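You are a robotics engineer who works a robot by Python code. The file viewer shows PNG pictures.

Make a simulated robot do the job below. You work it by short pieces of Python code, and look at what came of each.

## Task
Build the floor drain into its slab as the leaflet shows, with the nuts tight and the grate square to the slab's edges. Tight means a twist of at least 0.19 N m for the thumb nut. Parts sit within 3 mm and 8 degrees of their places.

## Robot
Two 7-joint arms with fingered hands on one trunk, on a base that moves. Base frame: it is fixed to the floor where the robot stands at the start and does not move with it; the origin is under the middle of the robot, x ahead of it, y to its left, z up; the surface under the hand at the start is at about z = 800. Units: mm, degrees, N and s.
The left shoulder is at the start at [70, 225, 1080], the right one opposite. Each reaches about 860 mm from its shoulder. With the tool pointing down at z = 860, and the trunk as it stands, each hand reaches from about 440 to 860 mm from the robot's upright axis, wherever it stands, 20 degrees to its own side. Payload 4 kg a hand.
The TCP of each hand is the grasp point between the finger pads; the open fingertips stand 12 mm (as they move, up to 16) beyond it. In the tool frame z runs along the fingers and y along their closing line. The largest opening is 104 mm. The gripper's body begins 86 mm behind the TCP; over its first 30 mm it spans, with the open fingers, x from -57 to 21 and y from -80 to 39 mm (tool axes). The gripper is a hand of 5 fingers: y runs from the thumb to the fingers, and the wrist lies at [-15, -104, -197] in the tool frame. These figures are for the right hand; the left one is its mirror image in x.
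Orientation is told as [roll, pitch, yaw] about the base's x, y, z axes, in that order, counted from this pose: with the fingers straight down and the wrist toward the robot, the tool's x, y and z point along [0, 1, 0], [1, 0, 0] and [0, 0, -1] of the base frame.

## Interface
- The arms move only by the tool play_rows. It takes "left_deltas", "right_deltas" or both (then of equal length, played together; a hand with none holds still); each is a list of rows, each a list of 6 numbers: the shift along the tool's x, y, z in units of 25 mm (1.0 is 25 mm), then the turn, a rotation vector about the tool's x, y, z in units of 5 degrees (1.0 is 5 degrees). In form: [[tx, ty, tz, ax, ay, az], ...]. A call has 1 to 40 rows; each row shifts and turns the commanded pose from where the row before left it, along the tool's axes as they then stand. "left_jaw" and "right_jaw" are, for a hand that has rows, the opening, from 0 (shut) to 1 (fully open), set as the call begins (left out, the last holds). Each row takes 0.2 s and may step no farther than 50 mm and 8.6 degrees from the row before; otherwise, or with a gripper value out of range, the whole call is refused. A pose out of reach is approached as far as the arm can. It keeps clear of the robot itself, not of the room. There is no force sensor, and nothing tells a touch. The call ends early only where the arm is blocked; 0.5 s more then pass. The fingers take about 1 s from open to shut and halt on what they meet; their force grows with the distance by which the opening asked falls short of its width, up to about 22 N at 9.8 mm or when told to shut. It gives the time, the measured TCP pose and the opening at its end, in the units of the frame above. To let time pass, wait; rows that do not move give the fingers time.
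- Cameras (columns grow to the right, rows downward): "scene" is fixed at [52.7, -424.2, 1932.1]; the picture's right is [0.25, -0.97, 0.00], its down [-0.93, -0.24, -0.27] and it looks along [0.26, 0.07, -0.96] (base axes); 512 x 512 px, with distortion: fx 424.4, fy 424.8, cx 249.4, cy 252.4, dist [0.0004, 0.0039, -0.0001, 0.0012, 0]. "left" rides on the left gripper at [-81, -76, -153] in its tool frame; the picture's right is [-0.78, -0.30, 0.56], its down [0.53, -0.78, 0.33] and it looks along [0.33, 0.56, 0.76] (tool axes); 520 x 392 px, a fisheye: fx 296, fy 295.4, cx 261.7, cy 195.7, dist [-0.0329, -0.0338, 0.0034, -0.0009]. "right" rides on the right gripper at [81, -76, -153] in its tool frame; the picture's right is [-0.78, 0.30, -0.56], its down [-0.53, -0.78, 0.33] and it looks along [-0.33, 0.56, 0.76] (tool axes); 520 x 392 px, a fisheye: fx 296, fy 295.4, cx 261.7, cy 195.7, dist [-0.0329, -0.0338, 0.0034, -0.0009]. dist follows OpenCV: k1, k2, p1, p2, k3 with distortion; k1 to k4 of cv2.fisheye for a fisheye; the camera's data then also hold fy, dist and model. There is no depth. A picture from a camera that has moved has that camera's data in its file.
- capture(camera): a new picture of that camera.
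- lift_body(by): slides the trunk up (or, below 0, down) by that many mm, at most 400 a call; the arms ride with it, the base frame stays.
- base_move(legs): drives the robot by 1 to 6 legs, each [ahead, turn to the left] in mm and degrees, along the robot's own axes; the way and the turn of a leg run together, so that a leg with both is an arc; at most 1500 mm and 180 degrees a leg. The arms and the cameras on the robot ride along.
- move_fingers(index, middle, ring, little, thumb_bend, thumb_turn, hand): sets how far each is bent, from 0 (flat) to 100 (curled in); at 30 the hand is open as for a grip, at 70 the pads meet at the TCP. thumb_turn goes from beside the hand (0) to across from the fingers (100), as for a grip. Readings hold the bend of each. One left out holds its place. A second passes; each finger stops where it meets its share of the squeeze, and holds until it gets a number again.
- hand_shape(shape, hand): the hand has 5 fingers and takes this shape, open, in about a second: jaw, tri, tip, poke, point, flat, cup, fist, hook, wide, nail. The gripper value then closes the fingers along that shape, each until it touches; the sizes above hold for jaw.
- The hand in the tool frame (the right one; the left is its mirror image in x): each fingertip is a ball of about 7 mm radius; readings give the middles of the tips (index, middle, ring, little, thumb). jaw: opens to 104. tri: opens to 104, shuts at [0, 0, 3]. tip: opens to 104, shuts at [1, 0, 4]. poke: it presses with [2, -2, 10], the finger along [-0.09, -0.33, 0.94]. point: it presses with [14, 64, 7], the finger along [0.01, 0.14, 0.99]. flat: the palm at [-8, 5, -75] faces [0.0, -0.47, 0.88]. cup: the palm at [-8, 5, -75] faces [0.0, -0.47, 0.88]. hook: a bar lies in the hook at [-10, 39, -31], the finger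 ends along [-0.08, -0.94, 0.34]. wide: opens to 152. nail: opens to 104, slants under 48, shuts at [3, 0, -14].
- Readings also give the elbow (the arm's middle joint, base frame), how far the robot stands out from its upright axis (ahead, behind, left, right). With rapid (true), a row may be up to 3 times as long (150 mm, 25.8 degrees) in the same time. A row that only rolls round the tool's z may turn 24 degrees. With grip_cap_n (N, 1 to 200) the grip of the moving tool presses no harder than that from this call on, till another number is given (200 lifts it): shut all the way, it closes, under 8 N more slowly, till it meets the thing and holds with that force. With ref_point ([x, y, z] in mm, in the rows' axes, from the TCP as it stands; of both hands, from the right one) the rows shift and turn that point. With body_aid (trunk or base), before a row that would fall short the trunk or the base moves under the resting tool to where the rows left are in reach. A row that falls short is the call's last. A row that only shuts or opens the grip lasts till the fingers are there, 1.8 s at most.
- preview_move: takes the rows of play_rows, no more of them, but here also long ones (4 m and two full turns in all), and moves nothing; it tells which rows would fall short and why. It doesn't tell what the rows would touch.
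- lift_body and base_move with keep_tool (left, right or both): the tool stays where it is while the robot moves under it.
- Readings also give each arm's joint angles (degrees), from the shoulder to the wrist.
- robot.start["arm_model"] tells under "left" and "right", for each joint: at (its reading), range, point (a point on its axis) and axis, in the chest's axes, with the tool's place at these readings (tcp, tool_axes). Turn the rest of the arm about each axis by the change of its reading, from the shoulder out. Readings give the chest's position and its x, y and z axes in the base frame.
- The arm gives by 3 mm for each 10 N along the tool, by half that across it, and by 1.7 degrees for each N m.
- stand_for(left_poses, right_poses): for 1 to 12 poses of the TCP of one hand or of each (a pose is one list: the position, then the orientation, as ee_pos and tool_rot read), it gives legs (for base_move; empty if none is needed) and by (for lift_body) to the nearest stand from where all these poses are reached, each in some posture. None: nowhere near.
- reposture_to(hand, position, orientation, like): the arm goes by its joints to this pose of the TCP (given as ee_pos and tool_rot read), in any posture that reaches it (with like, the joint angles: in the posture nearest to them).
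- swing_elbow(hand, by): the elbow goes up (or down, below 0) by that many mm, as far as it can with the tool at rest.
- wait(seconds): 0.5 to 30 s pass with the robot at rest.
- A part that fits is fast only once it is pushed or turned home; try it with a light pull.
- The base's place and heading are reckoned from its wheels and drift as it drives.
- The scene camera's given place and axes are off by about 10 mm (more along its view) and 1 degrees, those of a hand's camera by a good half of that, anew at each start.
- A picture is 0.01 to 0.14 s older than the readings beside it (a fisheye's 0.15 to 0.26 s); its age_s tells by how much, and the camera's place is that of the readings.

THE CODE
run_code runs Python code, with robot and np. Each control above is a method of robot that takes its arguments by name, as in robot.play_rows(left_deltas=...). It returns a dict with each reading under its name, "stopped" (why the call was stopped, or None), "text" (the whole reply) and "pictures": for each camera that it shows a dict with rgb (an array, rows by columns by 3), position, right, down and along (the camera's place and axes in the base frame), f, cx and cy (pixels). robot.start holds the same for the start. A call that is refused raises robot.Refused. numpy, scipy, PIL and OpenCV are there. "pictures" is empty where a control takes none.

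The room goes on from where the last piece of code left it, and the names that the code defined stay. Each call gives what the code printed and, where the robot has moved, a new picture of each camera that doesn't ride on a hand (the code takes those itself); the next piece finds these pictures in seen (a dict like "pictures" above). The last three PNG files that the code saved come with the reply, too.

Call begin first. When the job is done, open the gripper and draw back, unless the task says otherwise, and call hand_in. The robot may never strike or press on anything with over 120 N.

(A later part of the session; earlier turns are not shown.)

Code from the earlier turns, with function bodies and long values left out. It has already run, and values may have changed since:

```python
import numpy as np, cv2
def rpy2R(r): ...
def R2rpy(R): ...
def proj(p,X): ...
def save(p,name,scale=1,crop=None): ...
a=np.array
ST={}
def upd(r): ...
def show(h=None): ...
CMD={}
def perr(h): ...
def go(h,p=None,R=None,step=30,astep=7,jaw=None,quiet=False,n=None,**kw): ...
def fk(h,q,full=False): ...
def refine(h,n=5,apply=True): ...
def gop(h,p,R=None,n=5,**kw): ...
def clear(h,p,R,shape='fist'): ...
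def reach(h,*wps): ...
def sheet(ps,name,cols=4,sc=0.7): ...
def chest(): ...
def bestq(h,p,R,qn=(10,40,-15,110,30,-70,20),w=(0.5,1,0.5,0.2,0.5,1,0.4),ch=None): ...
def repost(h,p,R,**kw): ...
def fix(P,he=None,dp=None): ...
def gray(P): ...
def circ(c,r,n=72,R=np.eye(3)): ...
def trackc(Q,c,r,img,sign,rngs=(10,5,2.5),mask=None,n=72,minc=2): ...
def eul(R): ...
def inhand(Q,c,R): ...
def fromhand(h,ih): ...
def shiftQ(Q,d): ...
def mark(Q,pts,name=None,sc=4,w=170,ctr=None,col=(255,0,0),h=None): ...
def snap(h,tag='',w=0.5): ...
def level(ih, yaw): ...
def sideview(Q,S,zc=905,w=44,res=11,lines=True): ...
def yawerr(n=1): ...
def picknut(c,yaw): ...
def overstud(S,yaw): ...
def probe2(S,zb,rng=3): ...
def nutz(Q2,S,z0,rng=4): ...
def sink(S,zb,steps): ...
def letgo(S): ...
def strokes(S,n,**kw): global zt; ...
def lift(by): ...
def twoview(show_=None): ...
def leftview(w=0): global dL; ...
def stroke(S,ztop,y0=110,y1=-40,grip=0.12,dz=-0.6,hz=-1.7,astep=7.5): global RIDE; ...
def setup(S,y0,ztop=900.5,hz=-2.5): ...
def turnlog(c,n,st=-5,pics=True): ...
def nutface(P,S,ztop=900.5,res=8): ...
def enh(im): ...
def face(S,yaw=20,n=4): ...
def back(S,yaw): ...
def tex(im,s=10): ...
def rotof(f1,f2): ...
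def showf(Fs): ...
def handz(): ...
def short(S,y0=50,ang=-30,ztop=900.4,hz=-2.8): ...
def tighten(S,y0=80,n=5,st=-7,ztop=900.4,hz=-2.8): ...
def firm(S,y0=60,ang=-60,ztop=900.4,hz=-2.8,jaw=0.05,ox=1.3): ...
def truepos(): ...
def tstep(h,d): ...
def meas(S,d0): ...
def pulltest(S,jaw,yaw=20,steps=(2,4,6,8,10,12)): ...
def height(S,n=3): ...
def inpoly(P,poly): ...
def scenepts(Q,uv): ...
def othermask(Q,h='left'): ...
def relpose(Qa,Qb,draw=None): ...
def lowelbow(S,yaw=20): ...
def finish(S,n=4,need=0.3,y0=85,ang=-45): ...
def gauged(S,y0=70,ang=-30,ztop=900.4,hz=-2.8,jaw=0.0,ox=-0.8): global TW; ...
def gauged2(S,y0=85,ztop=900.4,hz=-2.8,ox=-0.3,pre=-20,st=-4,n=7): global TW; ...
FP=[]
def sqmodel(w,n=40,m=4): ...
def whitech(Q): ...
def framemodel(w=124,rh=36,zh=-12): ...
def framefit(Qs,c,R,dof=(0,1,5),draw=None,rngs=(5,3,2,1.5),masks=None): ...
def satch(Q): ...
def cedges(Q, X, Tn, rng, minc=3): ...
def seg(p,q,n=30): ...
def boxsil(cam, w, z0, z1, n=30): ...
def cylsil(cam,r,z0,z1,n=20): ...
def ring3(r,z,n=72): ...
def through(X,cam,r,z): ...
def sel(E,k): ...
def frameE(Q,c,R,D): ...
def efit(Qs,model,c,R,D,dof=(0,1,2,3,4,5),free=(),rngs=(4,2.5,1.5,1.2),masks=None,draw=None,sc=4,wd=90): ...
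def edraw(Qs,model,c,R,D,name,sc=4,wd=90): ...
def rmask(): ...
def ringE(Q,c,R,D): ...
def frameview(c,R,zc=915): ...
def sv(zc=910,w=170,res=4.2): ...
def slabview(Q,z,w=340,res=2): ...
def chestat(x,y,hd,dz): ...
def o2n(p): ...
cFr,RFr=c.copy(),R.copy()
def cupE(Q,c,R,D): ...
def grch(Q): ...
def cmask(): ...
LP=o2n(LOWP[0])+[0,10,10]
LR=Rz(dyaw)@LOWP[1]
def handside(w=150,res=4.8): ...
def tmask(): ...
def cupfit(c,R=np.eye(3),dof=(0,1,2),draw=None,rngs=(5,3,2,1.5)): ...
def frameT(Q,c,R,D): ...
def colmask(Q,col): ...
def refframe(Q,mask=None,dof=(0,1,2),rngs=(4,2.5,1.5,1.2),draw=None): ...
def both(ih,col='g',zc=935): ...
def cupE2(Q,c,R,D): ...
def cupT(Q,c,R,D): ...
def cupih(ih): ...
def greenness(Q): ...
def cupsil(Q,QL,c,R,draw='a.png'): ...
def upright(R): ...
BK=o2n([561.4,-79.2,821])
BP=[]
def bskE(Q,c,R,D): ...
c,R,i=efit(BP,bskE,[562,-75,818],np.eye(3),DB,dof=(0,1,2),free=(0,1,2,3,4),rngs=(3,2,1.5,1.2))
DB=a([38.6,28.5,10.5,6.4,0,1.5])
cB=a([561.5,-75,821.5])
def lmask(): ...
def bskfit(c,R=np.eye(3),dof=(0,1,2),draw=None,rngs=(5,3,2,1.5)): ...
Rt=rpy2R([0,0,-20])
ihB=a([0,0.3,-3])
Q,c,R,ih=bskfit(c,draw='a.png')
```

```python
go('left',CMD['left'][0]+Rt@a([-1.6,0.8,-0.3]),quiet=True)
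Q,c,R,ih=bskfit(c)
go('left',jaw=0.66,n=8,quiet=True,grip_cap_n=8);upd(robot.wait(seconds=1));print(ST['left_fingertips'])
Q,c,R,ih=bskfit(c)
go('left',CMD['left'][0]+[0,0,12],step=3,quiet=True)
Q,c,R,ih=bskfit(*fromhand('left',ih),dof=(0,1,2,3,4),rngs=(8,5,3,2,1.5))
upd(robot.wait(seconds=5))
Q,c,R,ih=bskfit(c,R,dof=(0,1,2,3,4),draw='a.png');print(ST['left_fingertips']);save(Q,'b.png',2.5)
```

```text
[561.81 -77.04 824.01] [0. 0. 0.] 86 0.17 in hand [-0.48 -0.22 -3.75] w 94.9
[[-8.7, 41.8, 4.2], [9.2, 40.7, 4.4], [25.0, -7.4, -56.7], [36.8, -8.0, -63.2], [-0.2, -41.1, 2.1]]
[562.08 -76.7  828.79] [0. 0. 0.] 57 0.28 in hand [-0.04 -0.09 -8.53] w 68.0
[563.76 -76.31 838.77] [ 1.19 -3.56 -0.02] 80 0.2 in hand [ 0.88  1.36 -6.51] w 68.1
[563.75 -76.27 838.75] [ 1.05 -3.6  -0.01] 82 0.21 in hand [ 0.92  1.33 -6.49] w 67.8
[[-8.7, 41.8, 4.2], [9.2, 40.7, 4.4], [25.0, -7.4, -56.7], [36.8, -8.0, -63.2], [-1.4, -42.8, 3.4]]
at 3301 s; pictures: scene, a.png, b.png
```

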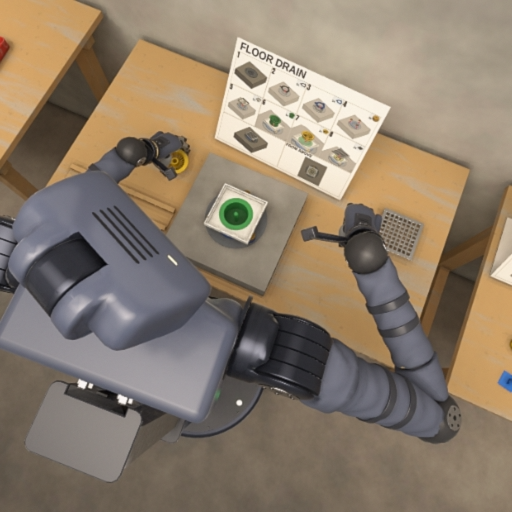

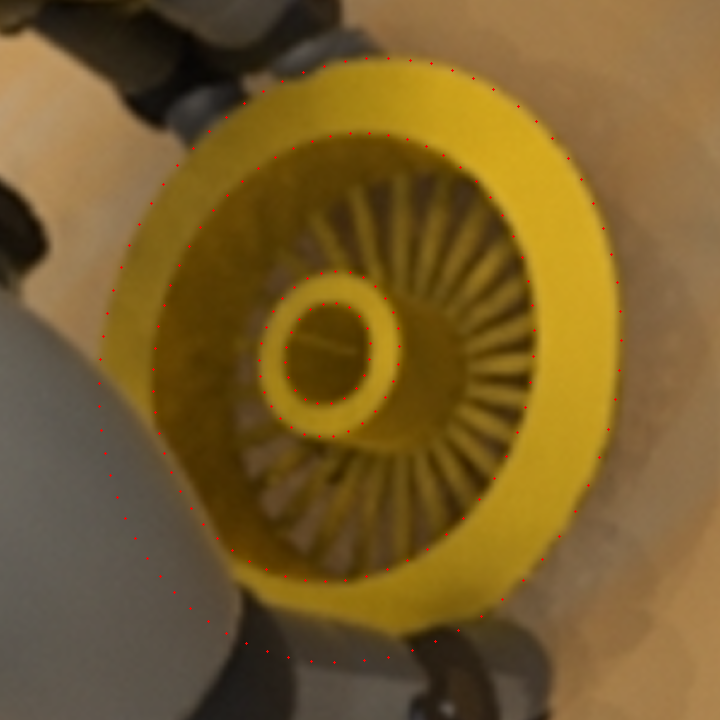

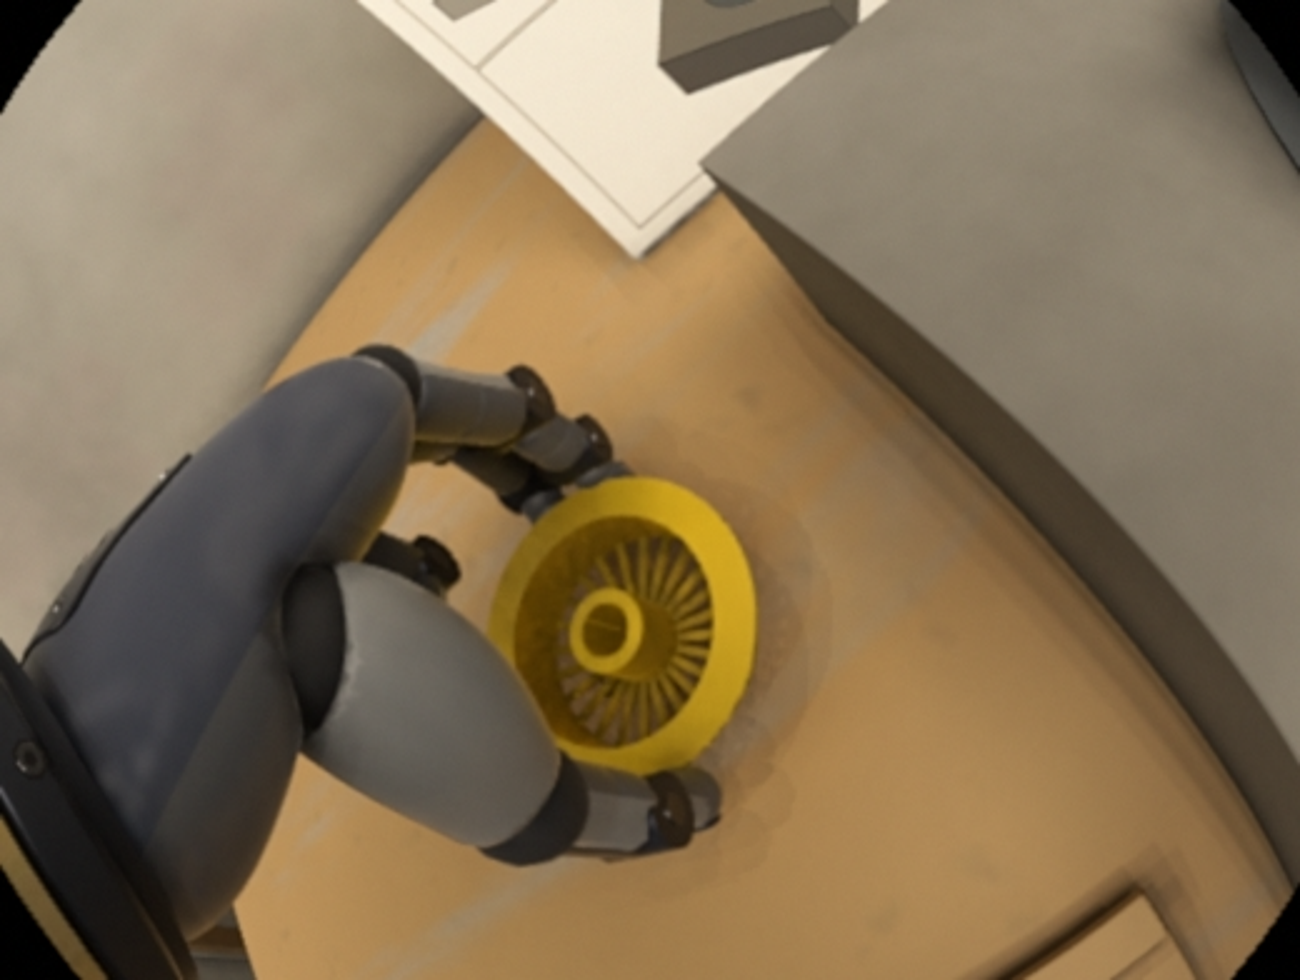

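```python
ihB=ih
upd(robot.hand_shape(shape='fist',hand='right'))
for p,rp in (([417,-519,930],[40,-45,22]),([470,-515,930],[40,-45,35]),([500,-490,940],[40,-45,45])):
    Rr=rpy2R(rp);q,e,=bestq('right',p,Rr,qn=(4,50,-31,83,-23,55,87));c_,C_=chest();el=c_+C_@fk('right',q,True)[2][3]
    Qx=fix({'h':'right','cmd':(a(p,float),Rr),**{k:FP[0][k] for k in ('f','fy','cx','cy','dist','model')}})
    print(p,rp,q.round(),round(e,1),'elbow',el.round(),'cam',Qx['position'].round(),'bore px',proj(Qx,cFr).round(),'clear',clear('right',a(p,float),Rr))
    q,e,=bestq('right',p,Rr);print('    alt',q.round(),round(e,1))
show('right');print(reach('right',([440,-540,1000],[20,-25,25]),([470,-515,930],[40,-45,35])))
```

```text
[417, -519, 930] [40, -45, 22] [-11.  56. -25.  89. -10.  50.  75.] 0.0 elbow [  51. -748. 1127.] cam [ 270. -621.  992.] bore px [122. 186.] clear (np.float64(871.0), np.float64(157.0))
    alt [-13.  19.  18.  89. 114. -75. -70.] 0.0
[470, -515, 930] [40, -45, 35] [ 12.  49. -35.  72. -23.  65.  88.] 0.0 elbow [ 134. -728. 1104.] cam [ 349. -648.  992.] bore px [120. 186.] clear (np.float64(871.0), np.float64(112.0))
    alt [  5.  25.   7.  72. 114. -84. -72.] 0.0
[500, -490, 940] [40, -45, 45] [ 27.  44. -46.  61. -26.  74.  91.] 0.0 elbow [ 198. -709. 1106.] cam [ 404. -642. 1002.] bore px [125. 198.] clear (np.float64(881.0), np.float64(90.0))
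    alt [ 17.  24.  -1.  61. 113. -91. -73.] 0.0
right [401.3, -560.8, 1041.8] [-0.3, 0.0, -0.2] w 0.0 J [-6.5, 59.3, -1.9, 142.9, 38.9, -80.9, 40.9] elb [65.7, -764.1, 1148.9] t 3302.2
True
at 3302 s; pictures: scene
```

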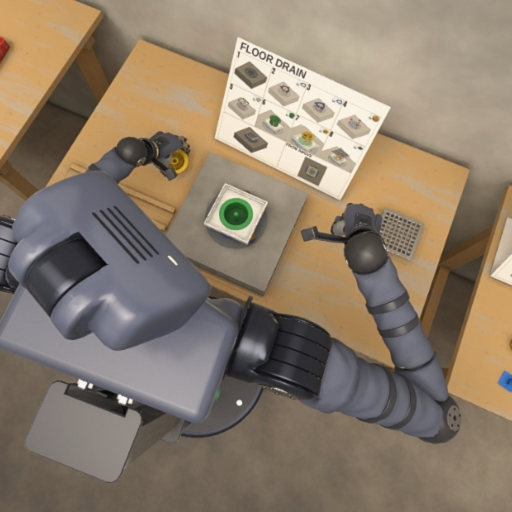

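```python
go('right',[440,-540,1000],[20,-25,25],quiet=True);gop('right',[470,-515,937],[40,-45,35]);show('right')
go('left',[555,-75,900],step=12,quiet=True);go('left',[520,-110,965],step=12,quiet=True)
Q,c,R,ih=bskfit(*fromhand('left',ihB),dof=(0,1,2,3,4));assert np.linalg.norm(ih[0]-ihB[0])<2.5
ihB=ih
Rt=level(ihB,-55);print(R2rpy(Rt))
go('left',a([cFr[0],cFr[1],965])-Rt@ihB[0],Rt,step=14,astep=3,quiet=True);refine('left',4)
Q,c,R,ih=bskfit(*fromhand('left',ihB),dof=(0,1,2,3,4));ihB=ih;show('left')
QS=snap('right');save(Q,'a.png',2.5);save(QS,'b.png',4,crop=(0,60,250,310))
```

```text
right [470.2, -516.0, 935.9] [40.5, -45.0, 34.5] w 0.0 J [4.2, 33.2, -4.1, 72.9, 127.0, -76.4, -75.3] elb [115.9, -663.7, 1045.2] t 3309.9
[ 521.74 -109.47  971.38] [ 0.56 -3.55  0.02] 74 0.17 in hand [ 1.12  1.45 -6.38] w 67.8
[ -1.43   3.25 -55.04]
[ 427.5  -298.59  964.65] [  0.04   0.4  -35.1 ] 86 0.1 in hand [ 0.82  1.03 -7.17] w 67.8
left [425.8, -298.1, 957.4] [-1.6, 3.2, -55.1] w 67.8 J [20.6, 16.0, -46.9, 119.3, 26.4, -85.4, 7.8] elb [253.9, 32.1, 1023.5] t 3321.0
at 3322 s; pictures: scene, a.png, b.png
```

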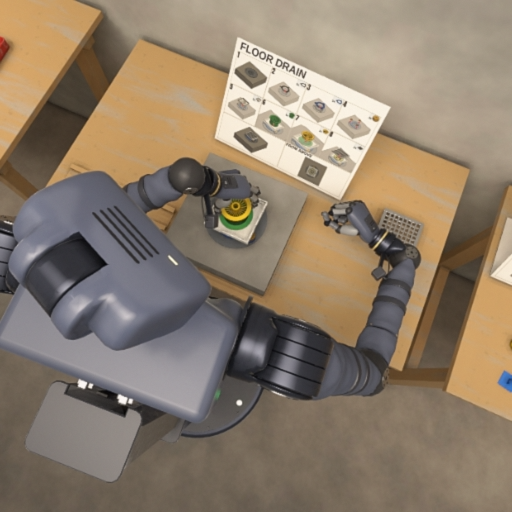

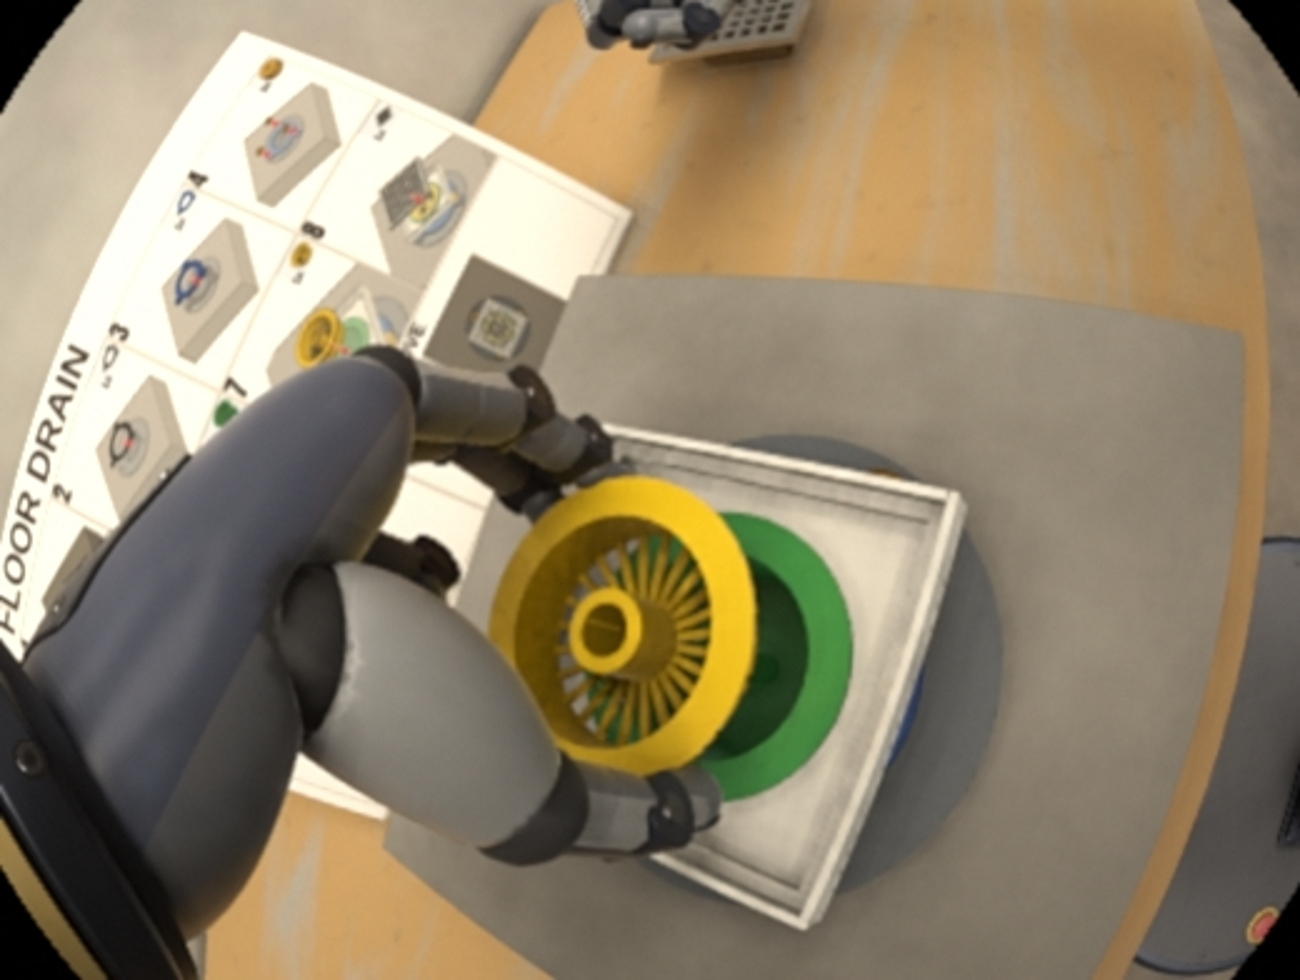

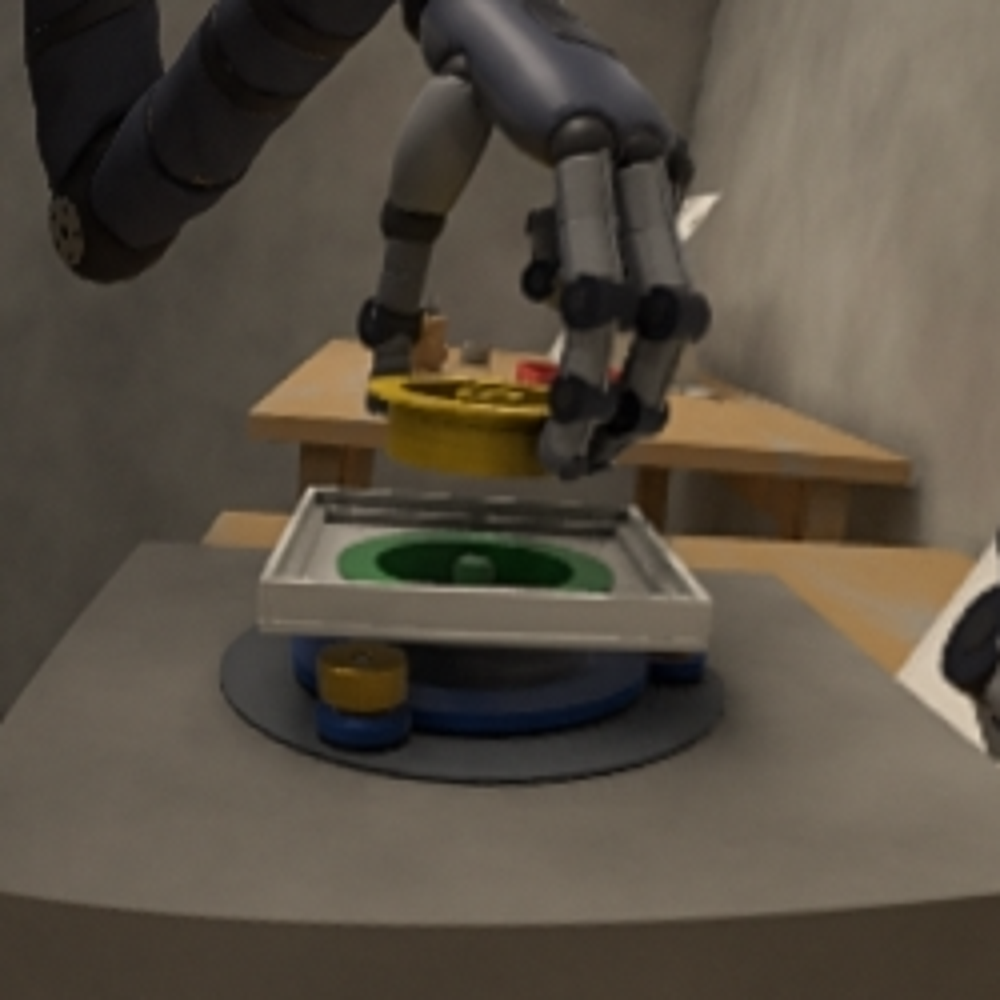

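```python
go('left',CMD['left'][0]+[0,0,-20],step=6,quiet=True)
cCup=a([cFr[0],cFr[1],909.5]);DC2=[44.7,32.0]
def ymask(Q):
    r=Q['rgb'].astype(float);m=(r[...,2]<r[...,0]*0.40)&(r[...,1]<r[...,0]*1.05);return cv2.dilate(m.astype(np.uint8),np.ones((5,5),np.uint8))
def notnear(Q):
    r=Q['rgb'].astype(float);g=(r[...,1]>r[...,0]*1.12+2);return 1-cv2.dilate(g.astype(np.uint8),np.ones((5,5),np.uint8))
def cupT2(Q,c,R,D):
    E=[ring3(D[0],0,120),ring3(D[1],0,90)];X,Tn=np.vstack([e[0] for e in E]),np.vstack([e[1] for e in E]);cam=Q['position']-c
    t=(10.5-X[:,2])/(cam[2]-X[:,2]);P=(X+t[:,None]*(cam-X))@RFr;k=np.abs(P[:,:2]).max(1)<56
    return X[k],Tn[k]
def refcup(Q,dof,extra=None,draw=None):
    m=ymask(Q)|notnear(Q)
    if extra is not None: m=m|extra
    c,R,i=efit([Q],cupT2,cCup,np.eye(3),DC2,dof=dof,masks=[m],rngs=(4,2.5,1.5,1.2));print('  cup seen at',c-cCup,i['n'],i['inl'],i['mad']);return shiftQ(Q,c-cCup)
def bskview(c,R):
    Q=refcup(snap('left'),(0,1),lmask());QS=refcup(snap('right',w=0),(0,2))
    c,R,i=efit([Q],bskE,c,R,DB,dof=(0,1,2,3,4),masks=[lmask()]);print('basket',c-cCup,eul(R)[:2],i['inl'],i['mad'],'bottom',c+R@[0,0,-20]-cCup)
    s=sideview(QS,cCup,925,120,8)[150:750];H=s.shape[1]//2
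    for x in (-38.6,38.6,-31,31): s[::3,int(H+x*8)]=(255,0,255)
    save(s,'b.png');edraw([Q],cupT2,cCup,np.eye(3),DC2,'a.png')
    return Q,QS,c,R
Q,QS,c,R=bskview(*fromhand('left',ihB))
```

```text
cup seen at [-1.49 -0.8   0.  ] [64] 47 0.3
  cup seen at [-0.8   0.   -1.55] [82] 73 0.13
basket [ 0.92  0.33 34.94] [0.24 0.26] 85 0.09 bottom [ 0.9   0.45 14.94]
at 3323 s; pictures: scene, b.png, a.png
```

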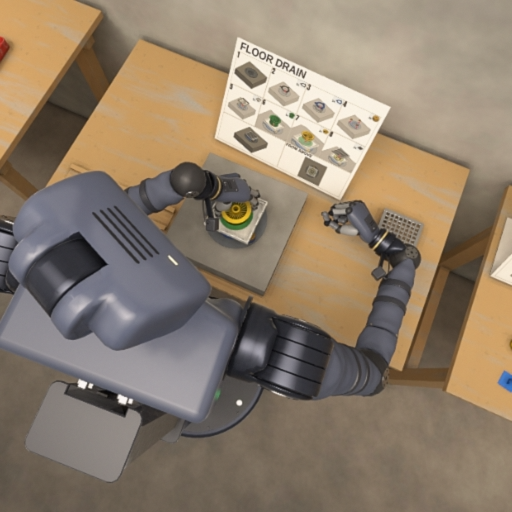

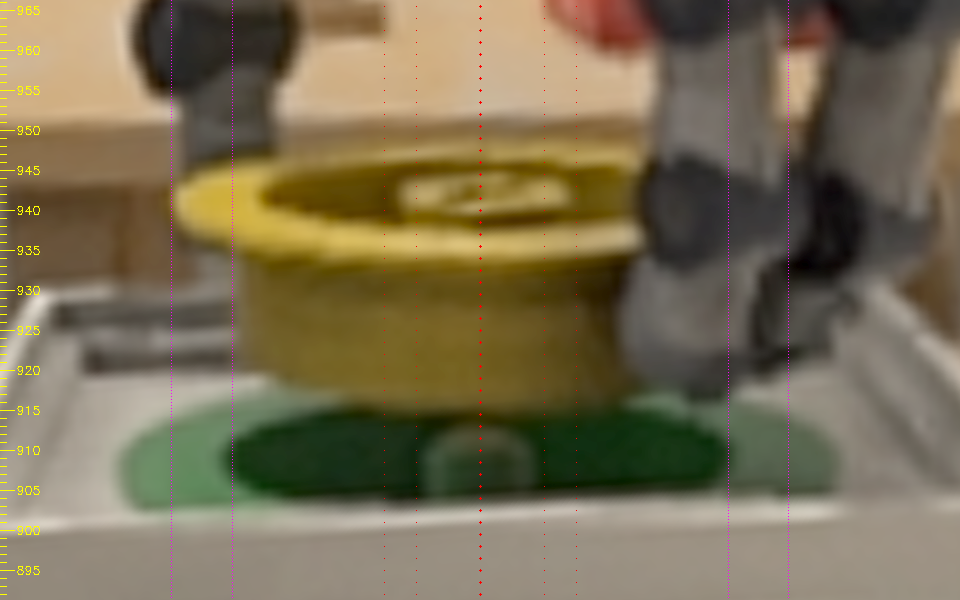

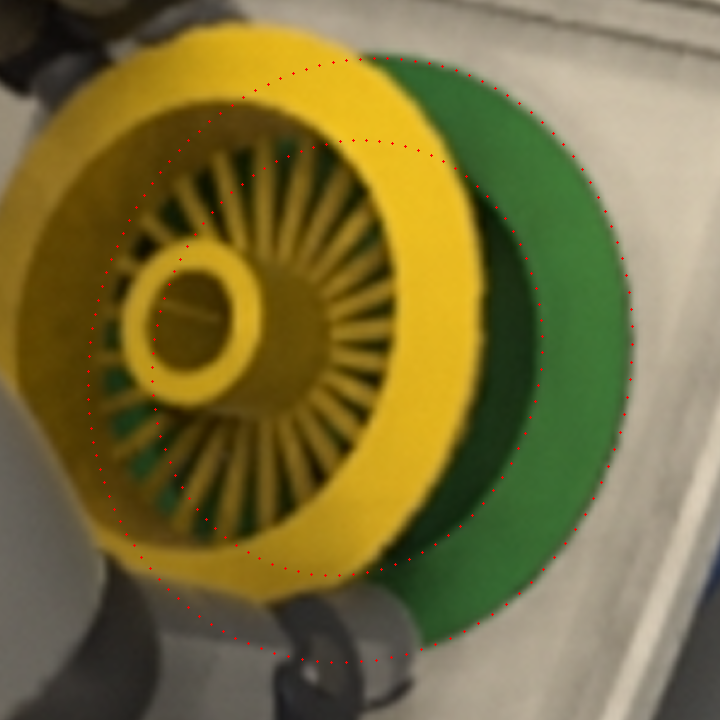

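```python
ims=[]
def sv2(QS):
    s=sideview(QS,cCup,920,120,6)[140:540];H=s.shape[1]//2
    for x in (-38.6,38.6): s[::3,int(H+x*6)]=(255,0,255)
    return s
ih0=inhand(Q,c,R)
for dv in ([-0.8,-0.4,-6],[0,0,-4],[0,0,-3],[0,0,-2.5]):
    go('left',CMD['left'][0]+dv,step=1.5,quiet=True)
    Q,QS,c,R=bskview(c+dv,R);ims.append(sv2(QS));ih=inhand(Q,c,R);print('   in hand',ih[0],'perr',perr('left')[0])
    if np.abs(eul(R)[:2]).max()>3 or ih[0][2]<ih0[0][2]-2.5: print('shifted');break
sheet(ims,'b.png',2,1)
```

```text
cup seen at [-1.3  -1.69  0.  ] [57] 40 0.27
  cup seen at [-1.    0.   -1.72] [40] 35 0.17
basket [-0.15  0.83 29.07] [0.09 0.33] 86 0.08 bottom [-0.23  0.92  9.07]
   in hand [ 0.9   1.12 -7.1 ] perr [ 1.05  1.4  -1.68]
  cup seen at [-0.94 -0.9   0.  ] [38] 37 0.09
  cup seen at [-0.93  0.   -1.65] [28] 26 0.06
basket [-0.48  0.03 25.02] [0.   0.29] 86 0.08 bottom [-0.56  0.09  5.02]
   in hand [ 0.93  1.15 -7.05] perr [ 1.45  0.5  -2.08]
  cup seen at [-1.19 -1.14  0.  ] [38] 37 0.08
  cup seen at [-1.21  0.   -1.87] [22] 21 0.1
basket [-0.14  0.25 21.89] [-0.07  0.25] 86 0.07 bottom [-0.22  0.28  1.89]
   in hand [ 0.99  1.23 -6.92] perr [ 0.45 -0.6  -0.38]
  cup seen at [-1.37 -0.43  0.  ] [39] 39 0.07
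  cup seen at [-0.88  0.   -1.68] [20] 18 0.1
basket [ 0.19 -0.5  19.34] [ 0.91 -0.32] 86 0.12 bottom [ 0.46 -0.31 -0.66]
   in hand [ 1.09  1.35 -6.88] perr [0.05 0.2  0.92]
at 3329 s; pictures: scene, a.png, b.png
```

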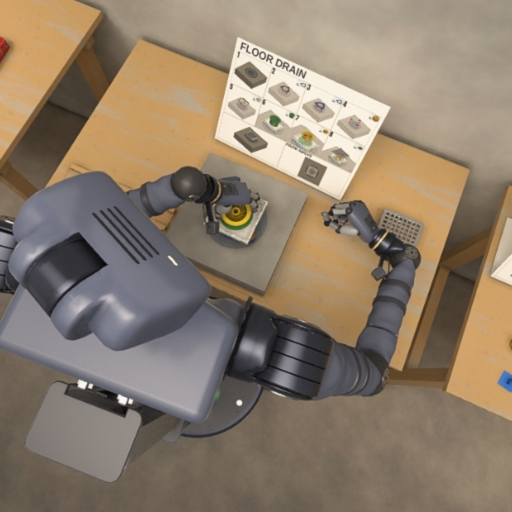

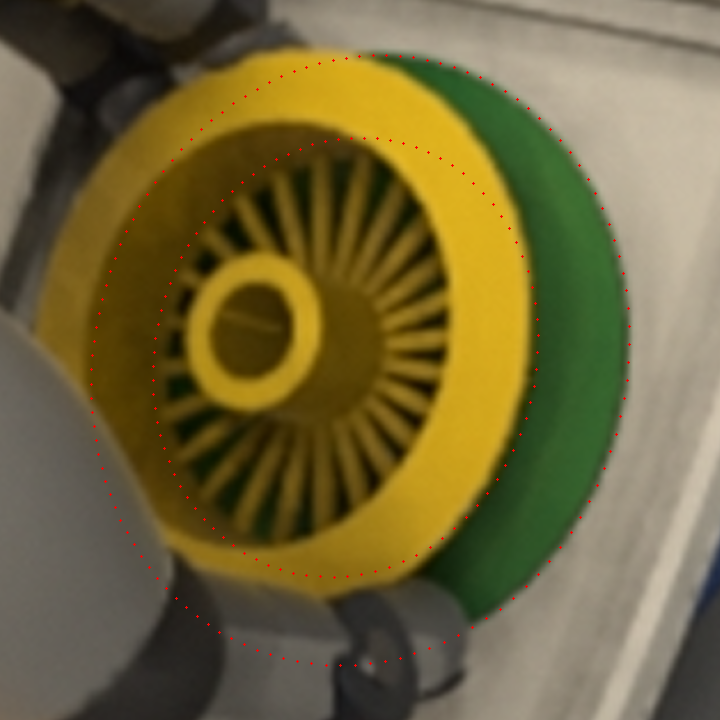

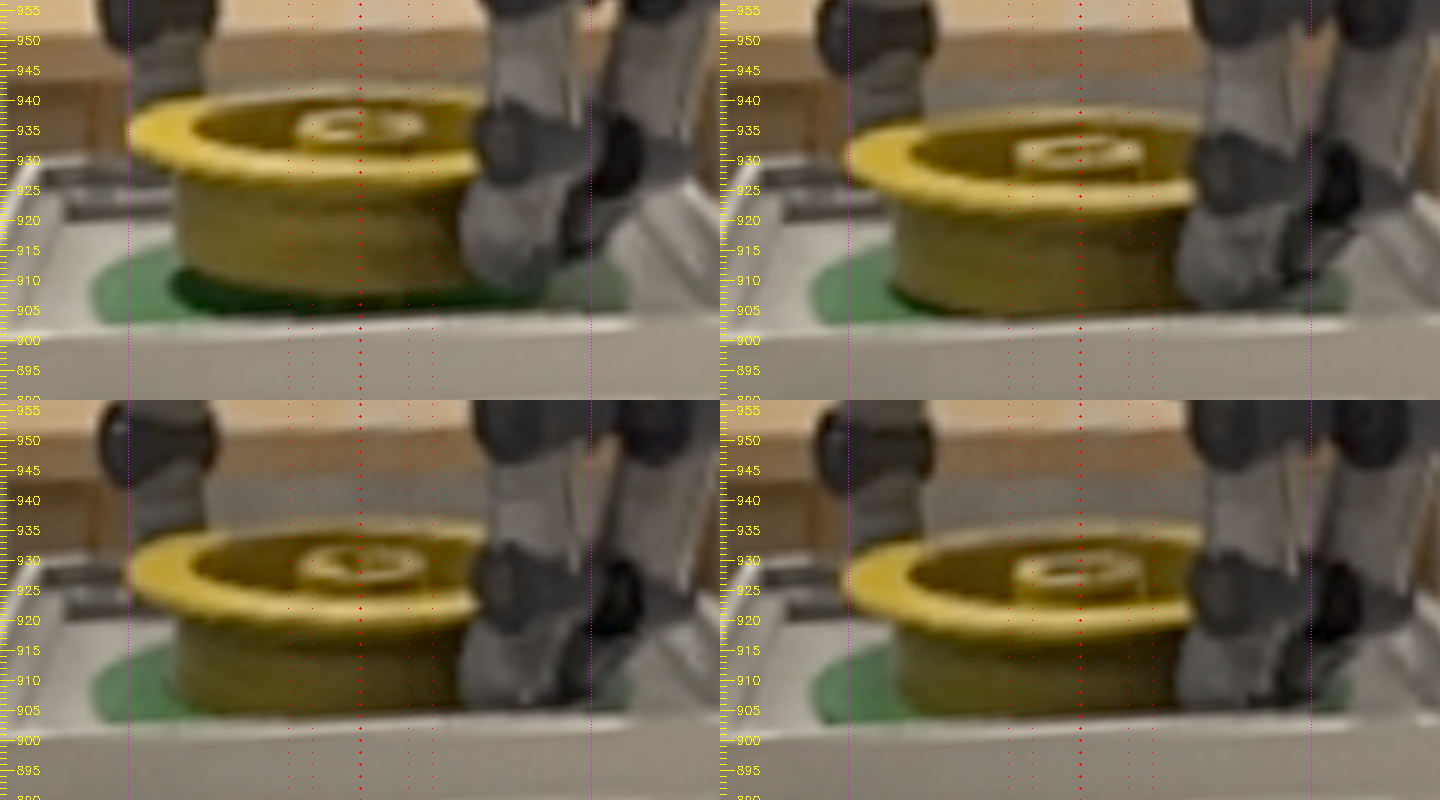

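```python
go('left',CMD['left'][0]+[0,0,1.0],quiet=True);ims=[]
for j in (0.70,0.74,0.78,0.83):
    go('left',jaw=j,n=3,quiet=True);ims.append(sv2(shiftQ(snap('right'),a([-0.9,0,-1.7]))));print(ST['left_grip_width'])
sheet(ims,'b.png',2,1);save(snap('left',w=0),'a.png',2.5)
```

```text
72.4
76.9
81.3
85.9
at 3336 s; pictures: scene, b.png, a.png
```

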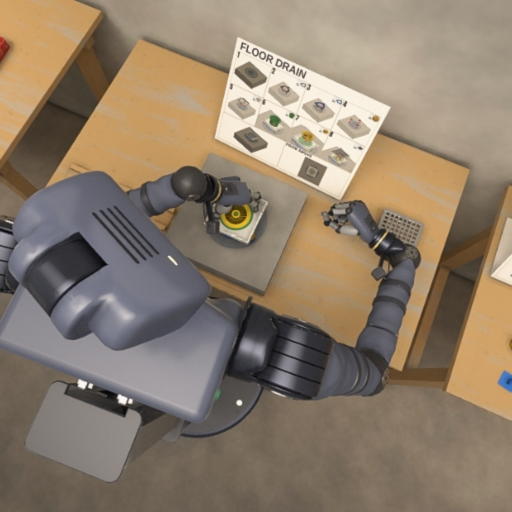

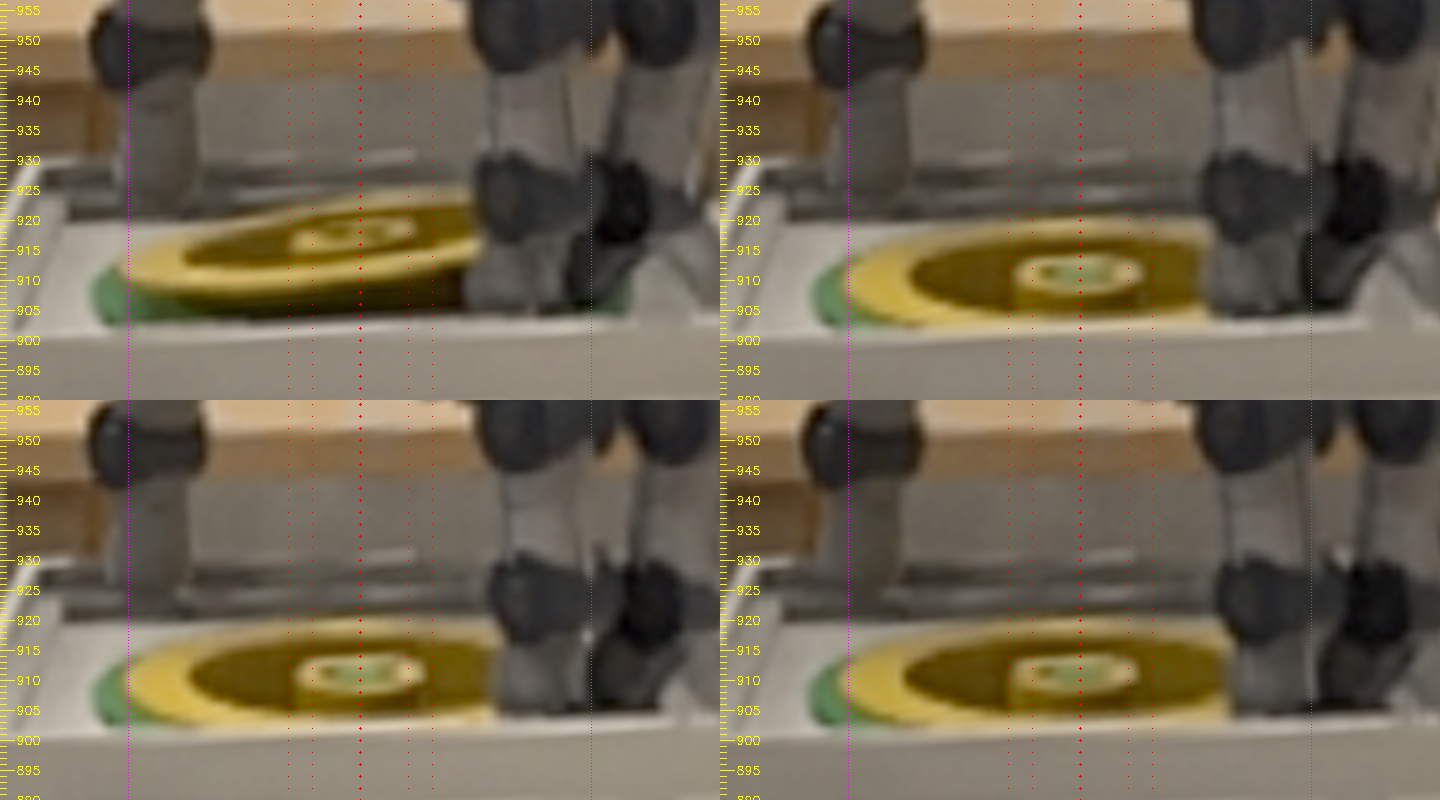

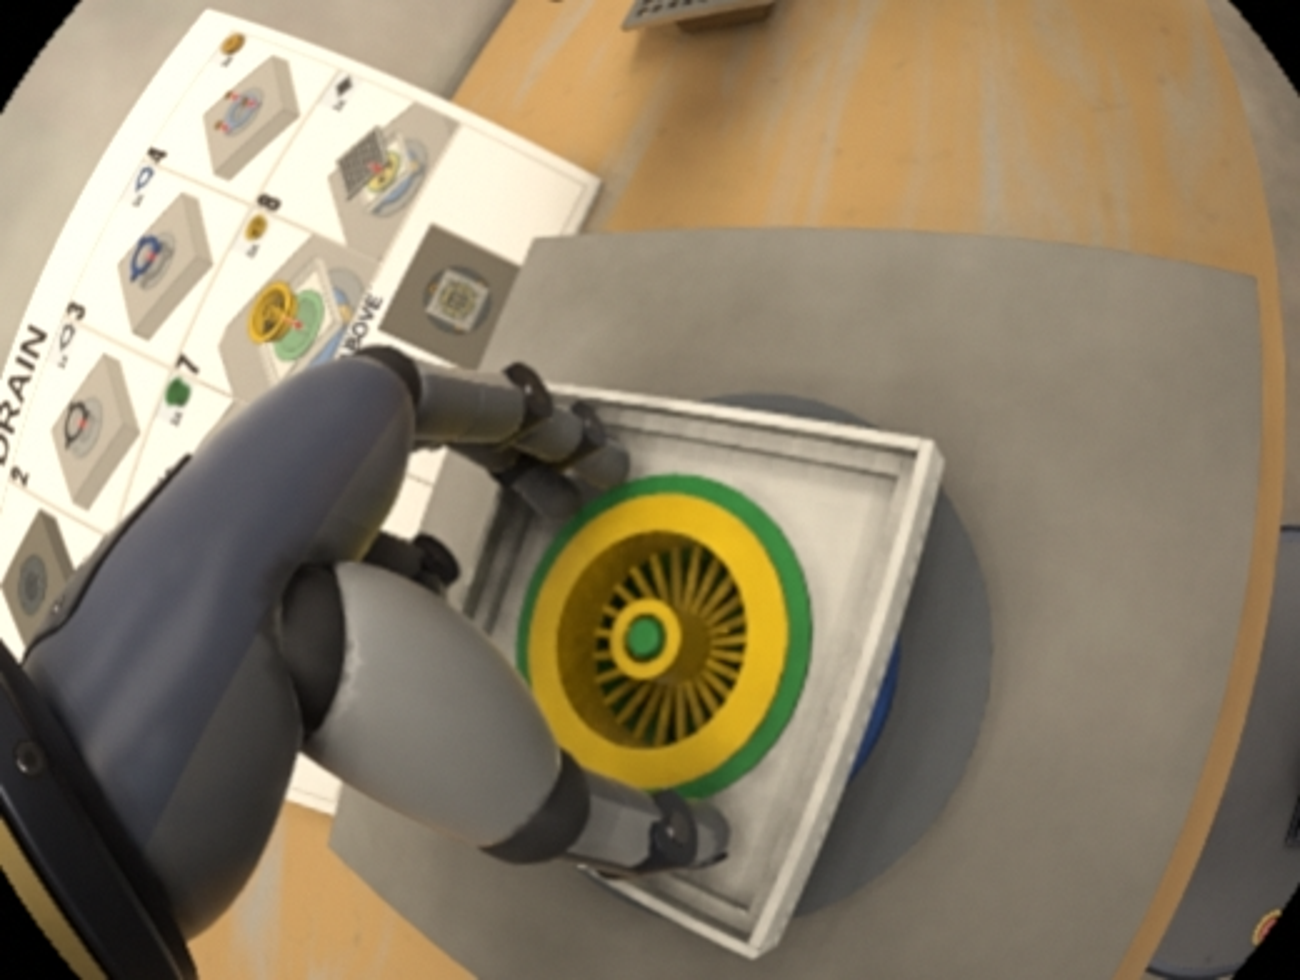

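```python
go('left',CMD['left'][0]+[0,0,15],step=4,quiet=True);go('left',[430,-290,1000],step=15,quiet=True,grip_cap_n=200);refine('left',3)
QT=snap('left');save(QT,'c.png',2.5)
go('left',[470,-60,1020],[0,0,-30],quiet=True);upd(robot.hand_shape(shape='fist',hand='left'))
print(reach('left',(LP+[0,40,60],LR),(LP,LR)))
go('left',LP+[0,40,60],LR,quiet=True);gop('left',LP,LR);show('left')
GC=o2n([510,-742,836]);print(GC)
go('right',[450,-560,1000],[15,-20,15],quiet=True);go('right',[470,-680,960],[0,0,-10],quiet=True)
upd(robot.hand_shape(shape='wide',hand='right'))
print(repost('right',[470,-690,960],[0,0,-10]))
GP=[]
for p,rp in (([420,-730,900],[0,0,-10]),([515,-735,900],[0,0,-10]),([515,-735,900],[0,0,-100])):
    print(reach('right',(p,rp)));go('right',p,rp,quiet=True);refine('right',4);GP.append(snap('right'));show('right')
save(GP[0],'a.png',2.5);save(GP[2],'b.png',2.5)
```

```text
True
left [486.0, -84.8, 925.7] [-40.0, -44.8, -39.4] w 96.0 J [-2.9, 23.0, 6.7, 81.5, 114.9, -75.5, -71.1] elb [136.5, 100.9, 1013.7] t 3352.6
[ 517.52 -736.46  836.  ]
(array([ -6.15,  43.45,   8.04, 114.42,  35.48, -71.36,  17.38]), np.float64(0.0007793418100554656))
True
right [420.8, -730.9, 899.9] [-0.2, -0.2, -9.9] w 151.7 J [-20.5, 42.3, 15.7, 109.9, 39.0, -57.8, 9.3] elb [6.3, -701.8, 1088.2] t 3362.8
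True
right [514.0, -732.9, 900.9] [0.3, 0.1, -9.9] w 151.7 J [2.0, 41.7, 2.2, 94.9, 37.3, -60.6, 8.2] elb [99.7, -705.3, 1075.2] t 3367.9
True
right [515.4, -735.9, 899.1] [0.1, -0.1, -100.1] w 151.7 J [22.2, 13.2, 4.9, 82.8, -27.4, -102.3, 79.5] elb [222.5, -569.7, 1029.0] t 3374.4
at 3374 s; pictures: scene, c.png, a.png, b.png
```

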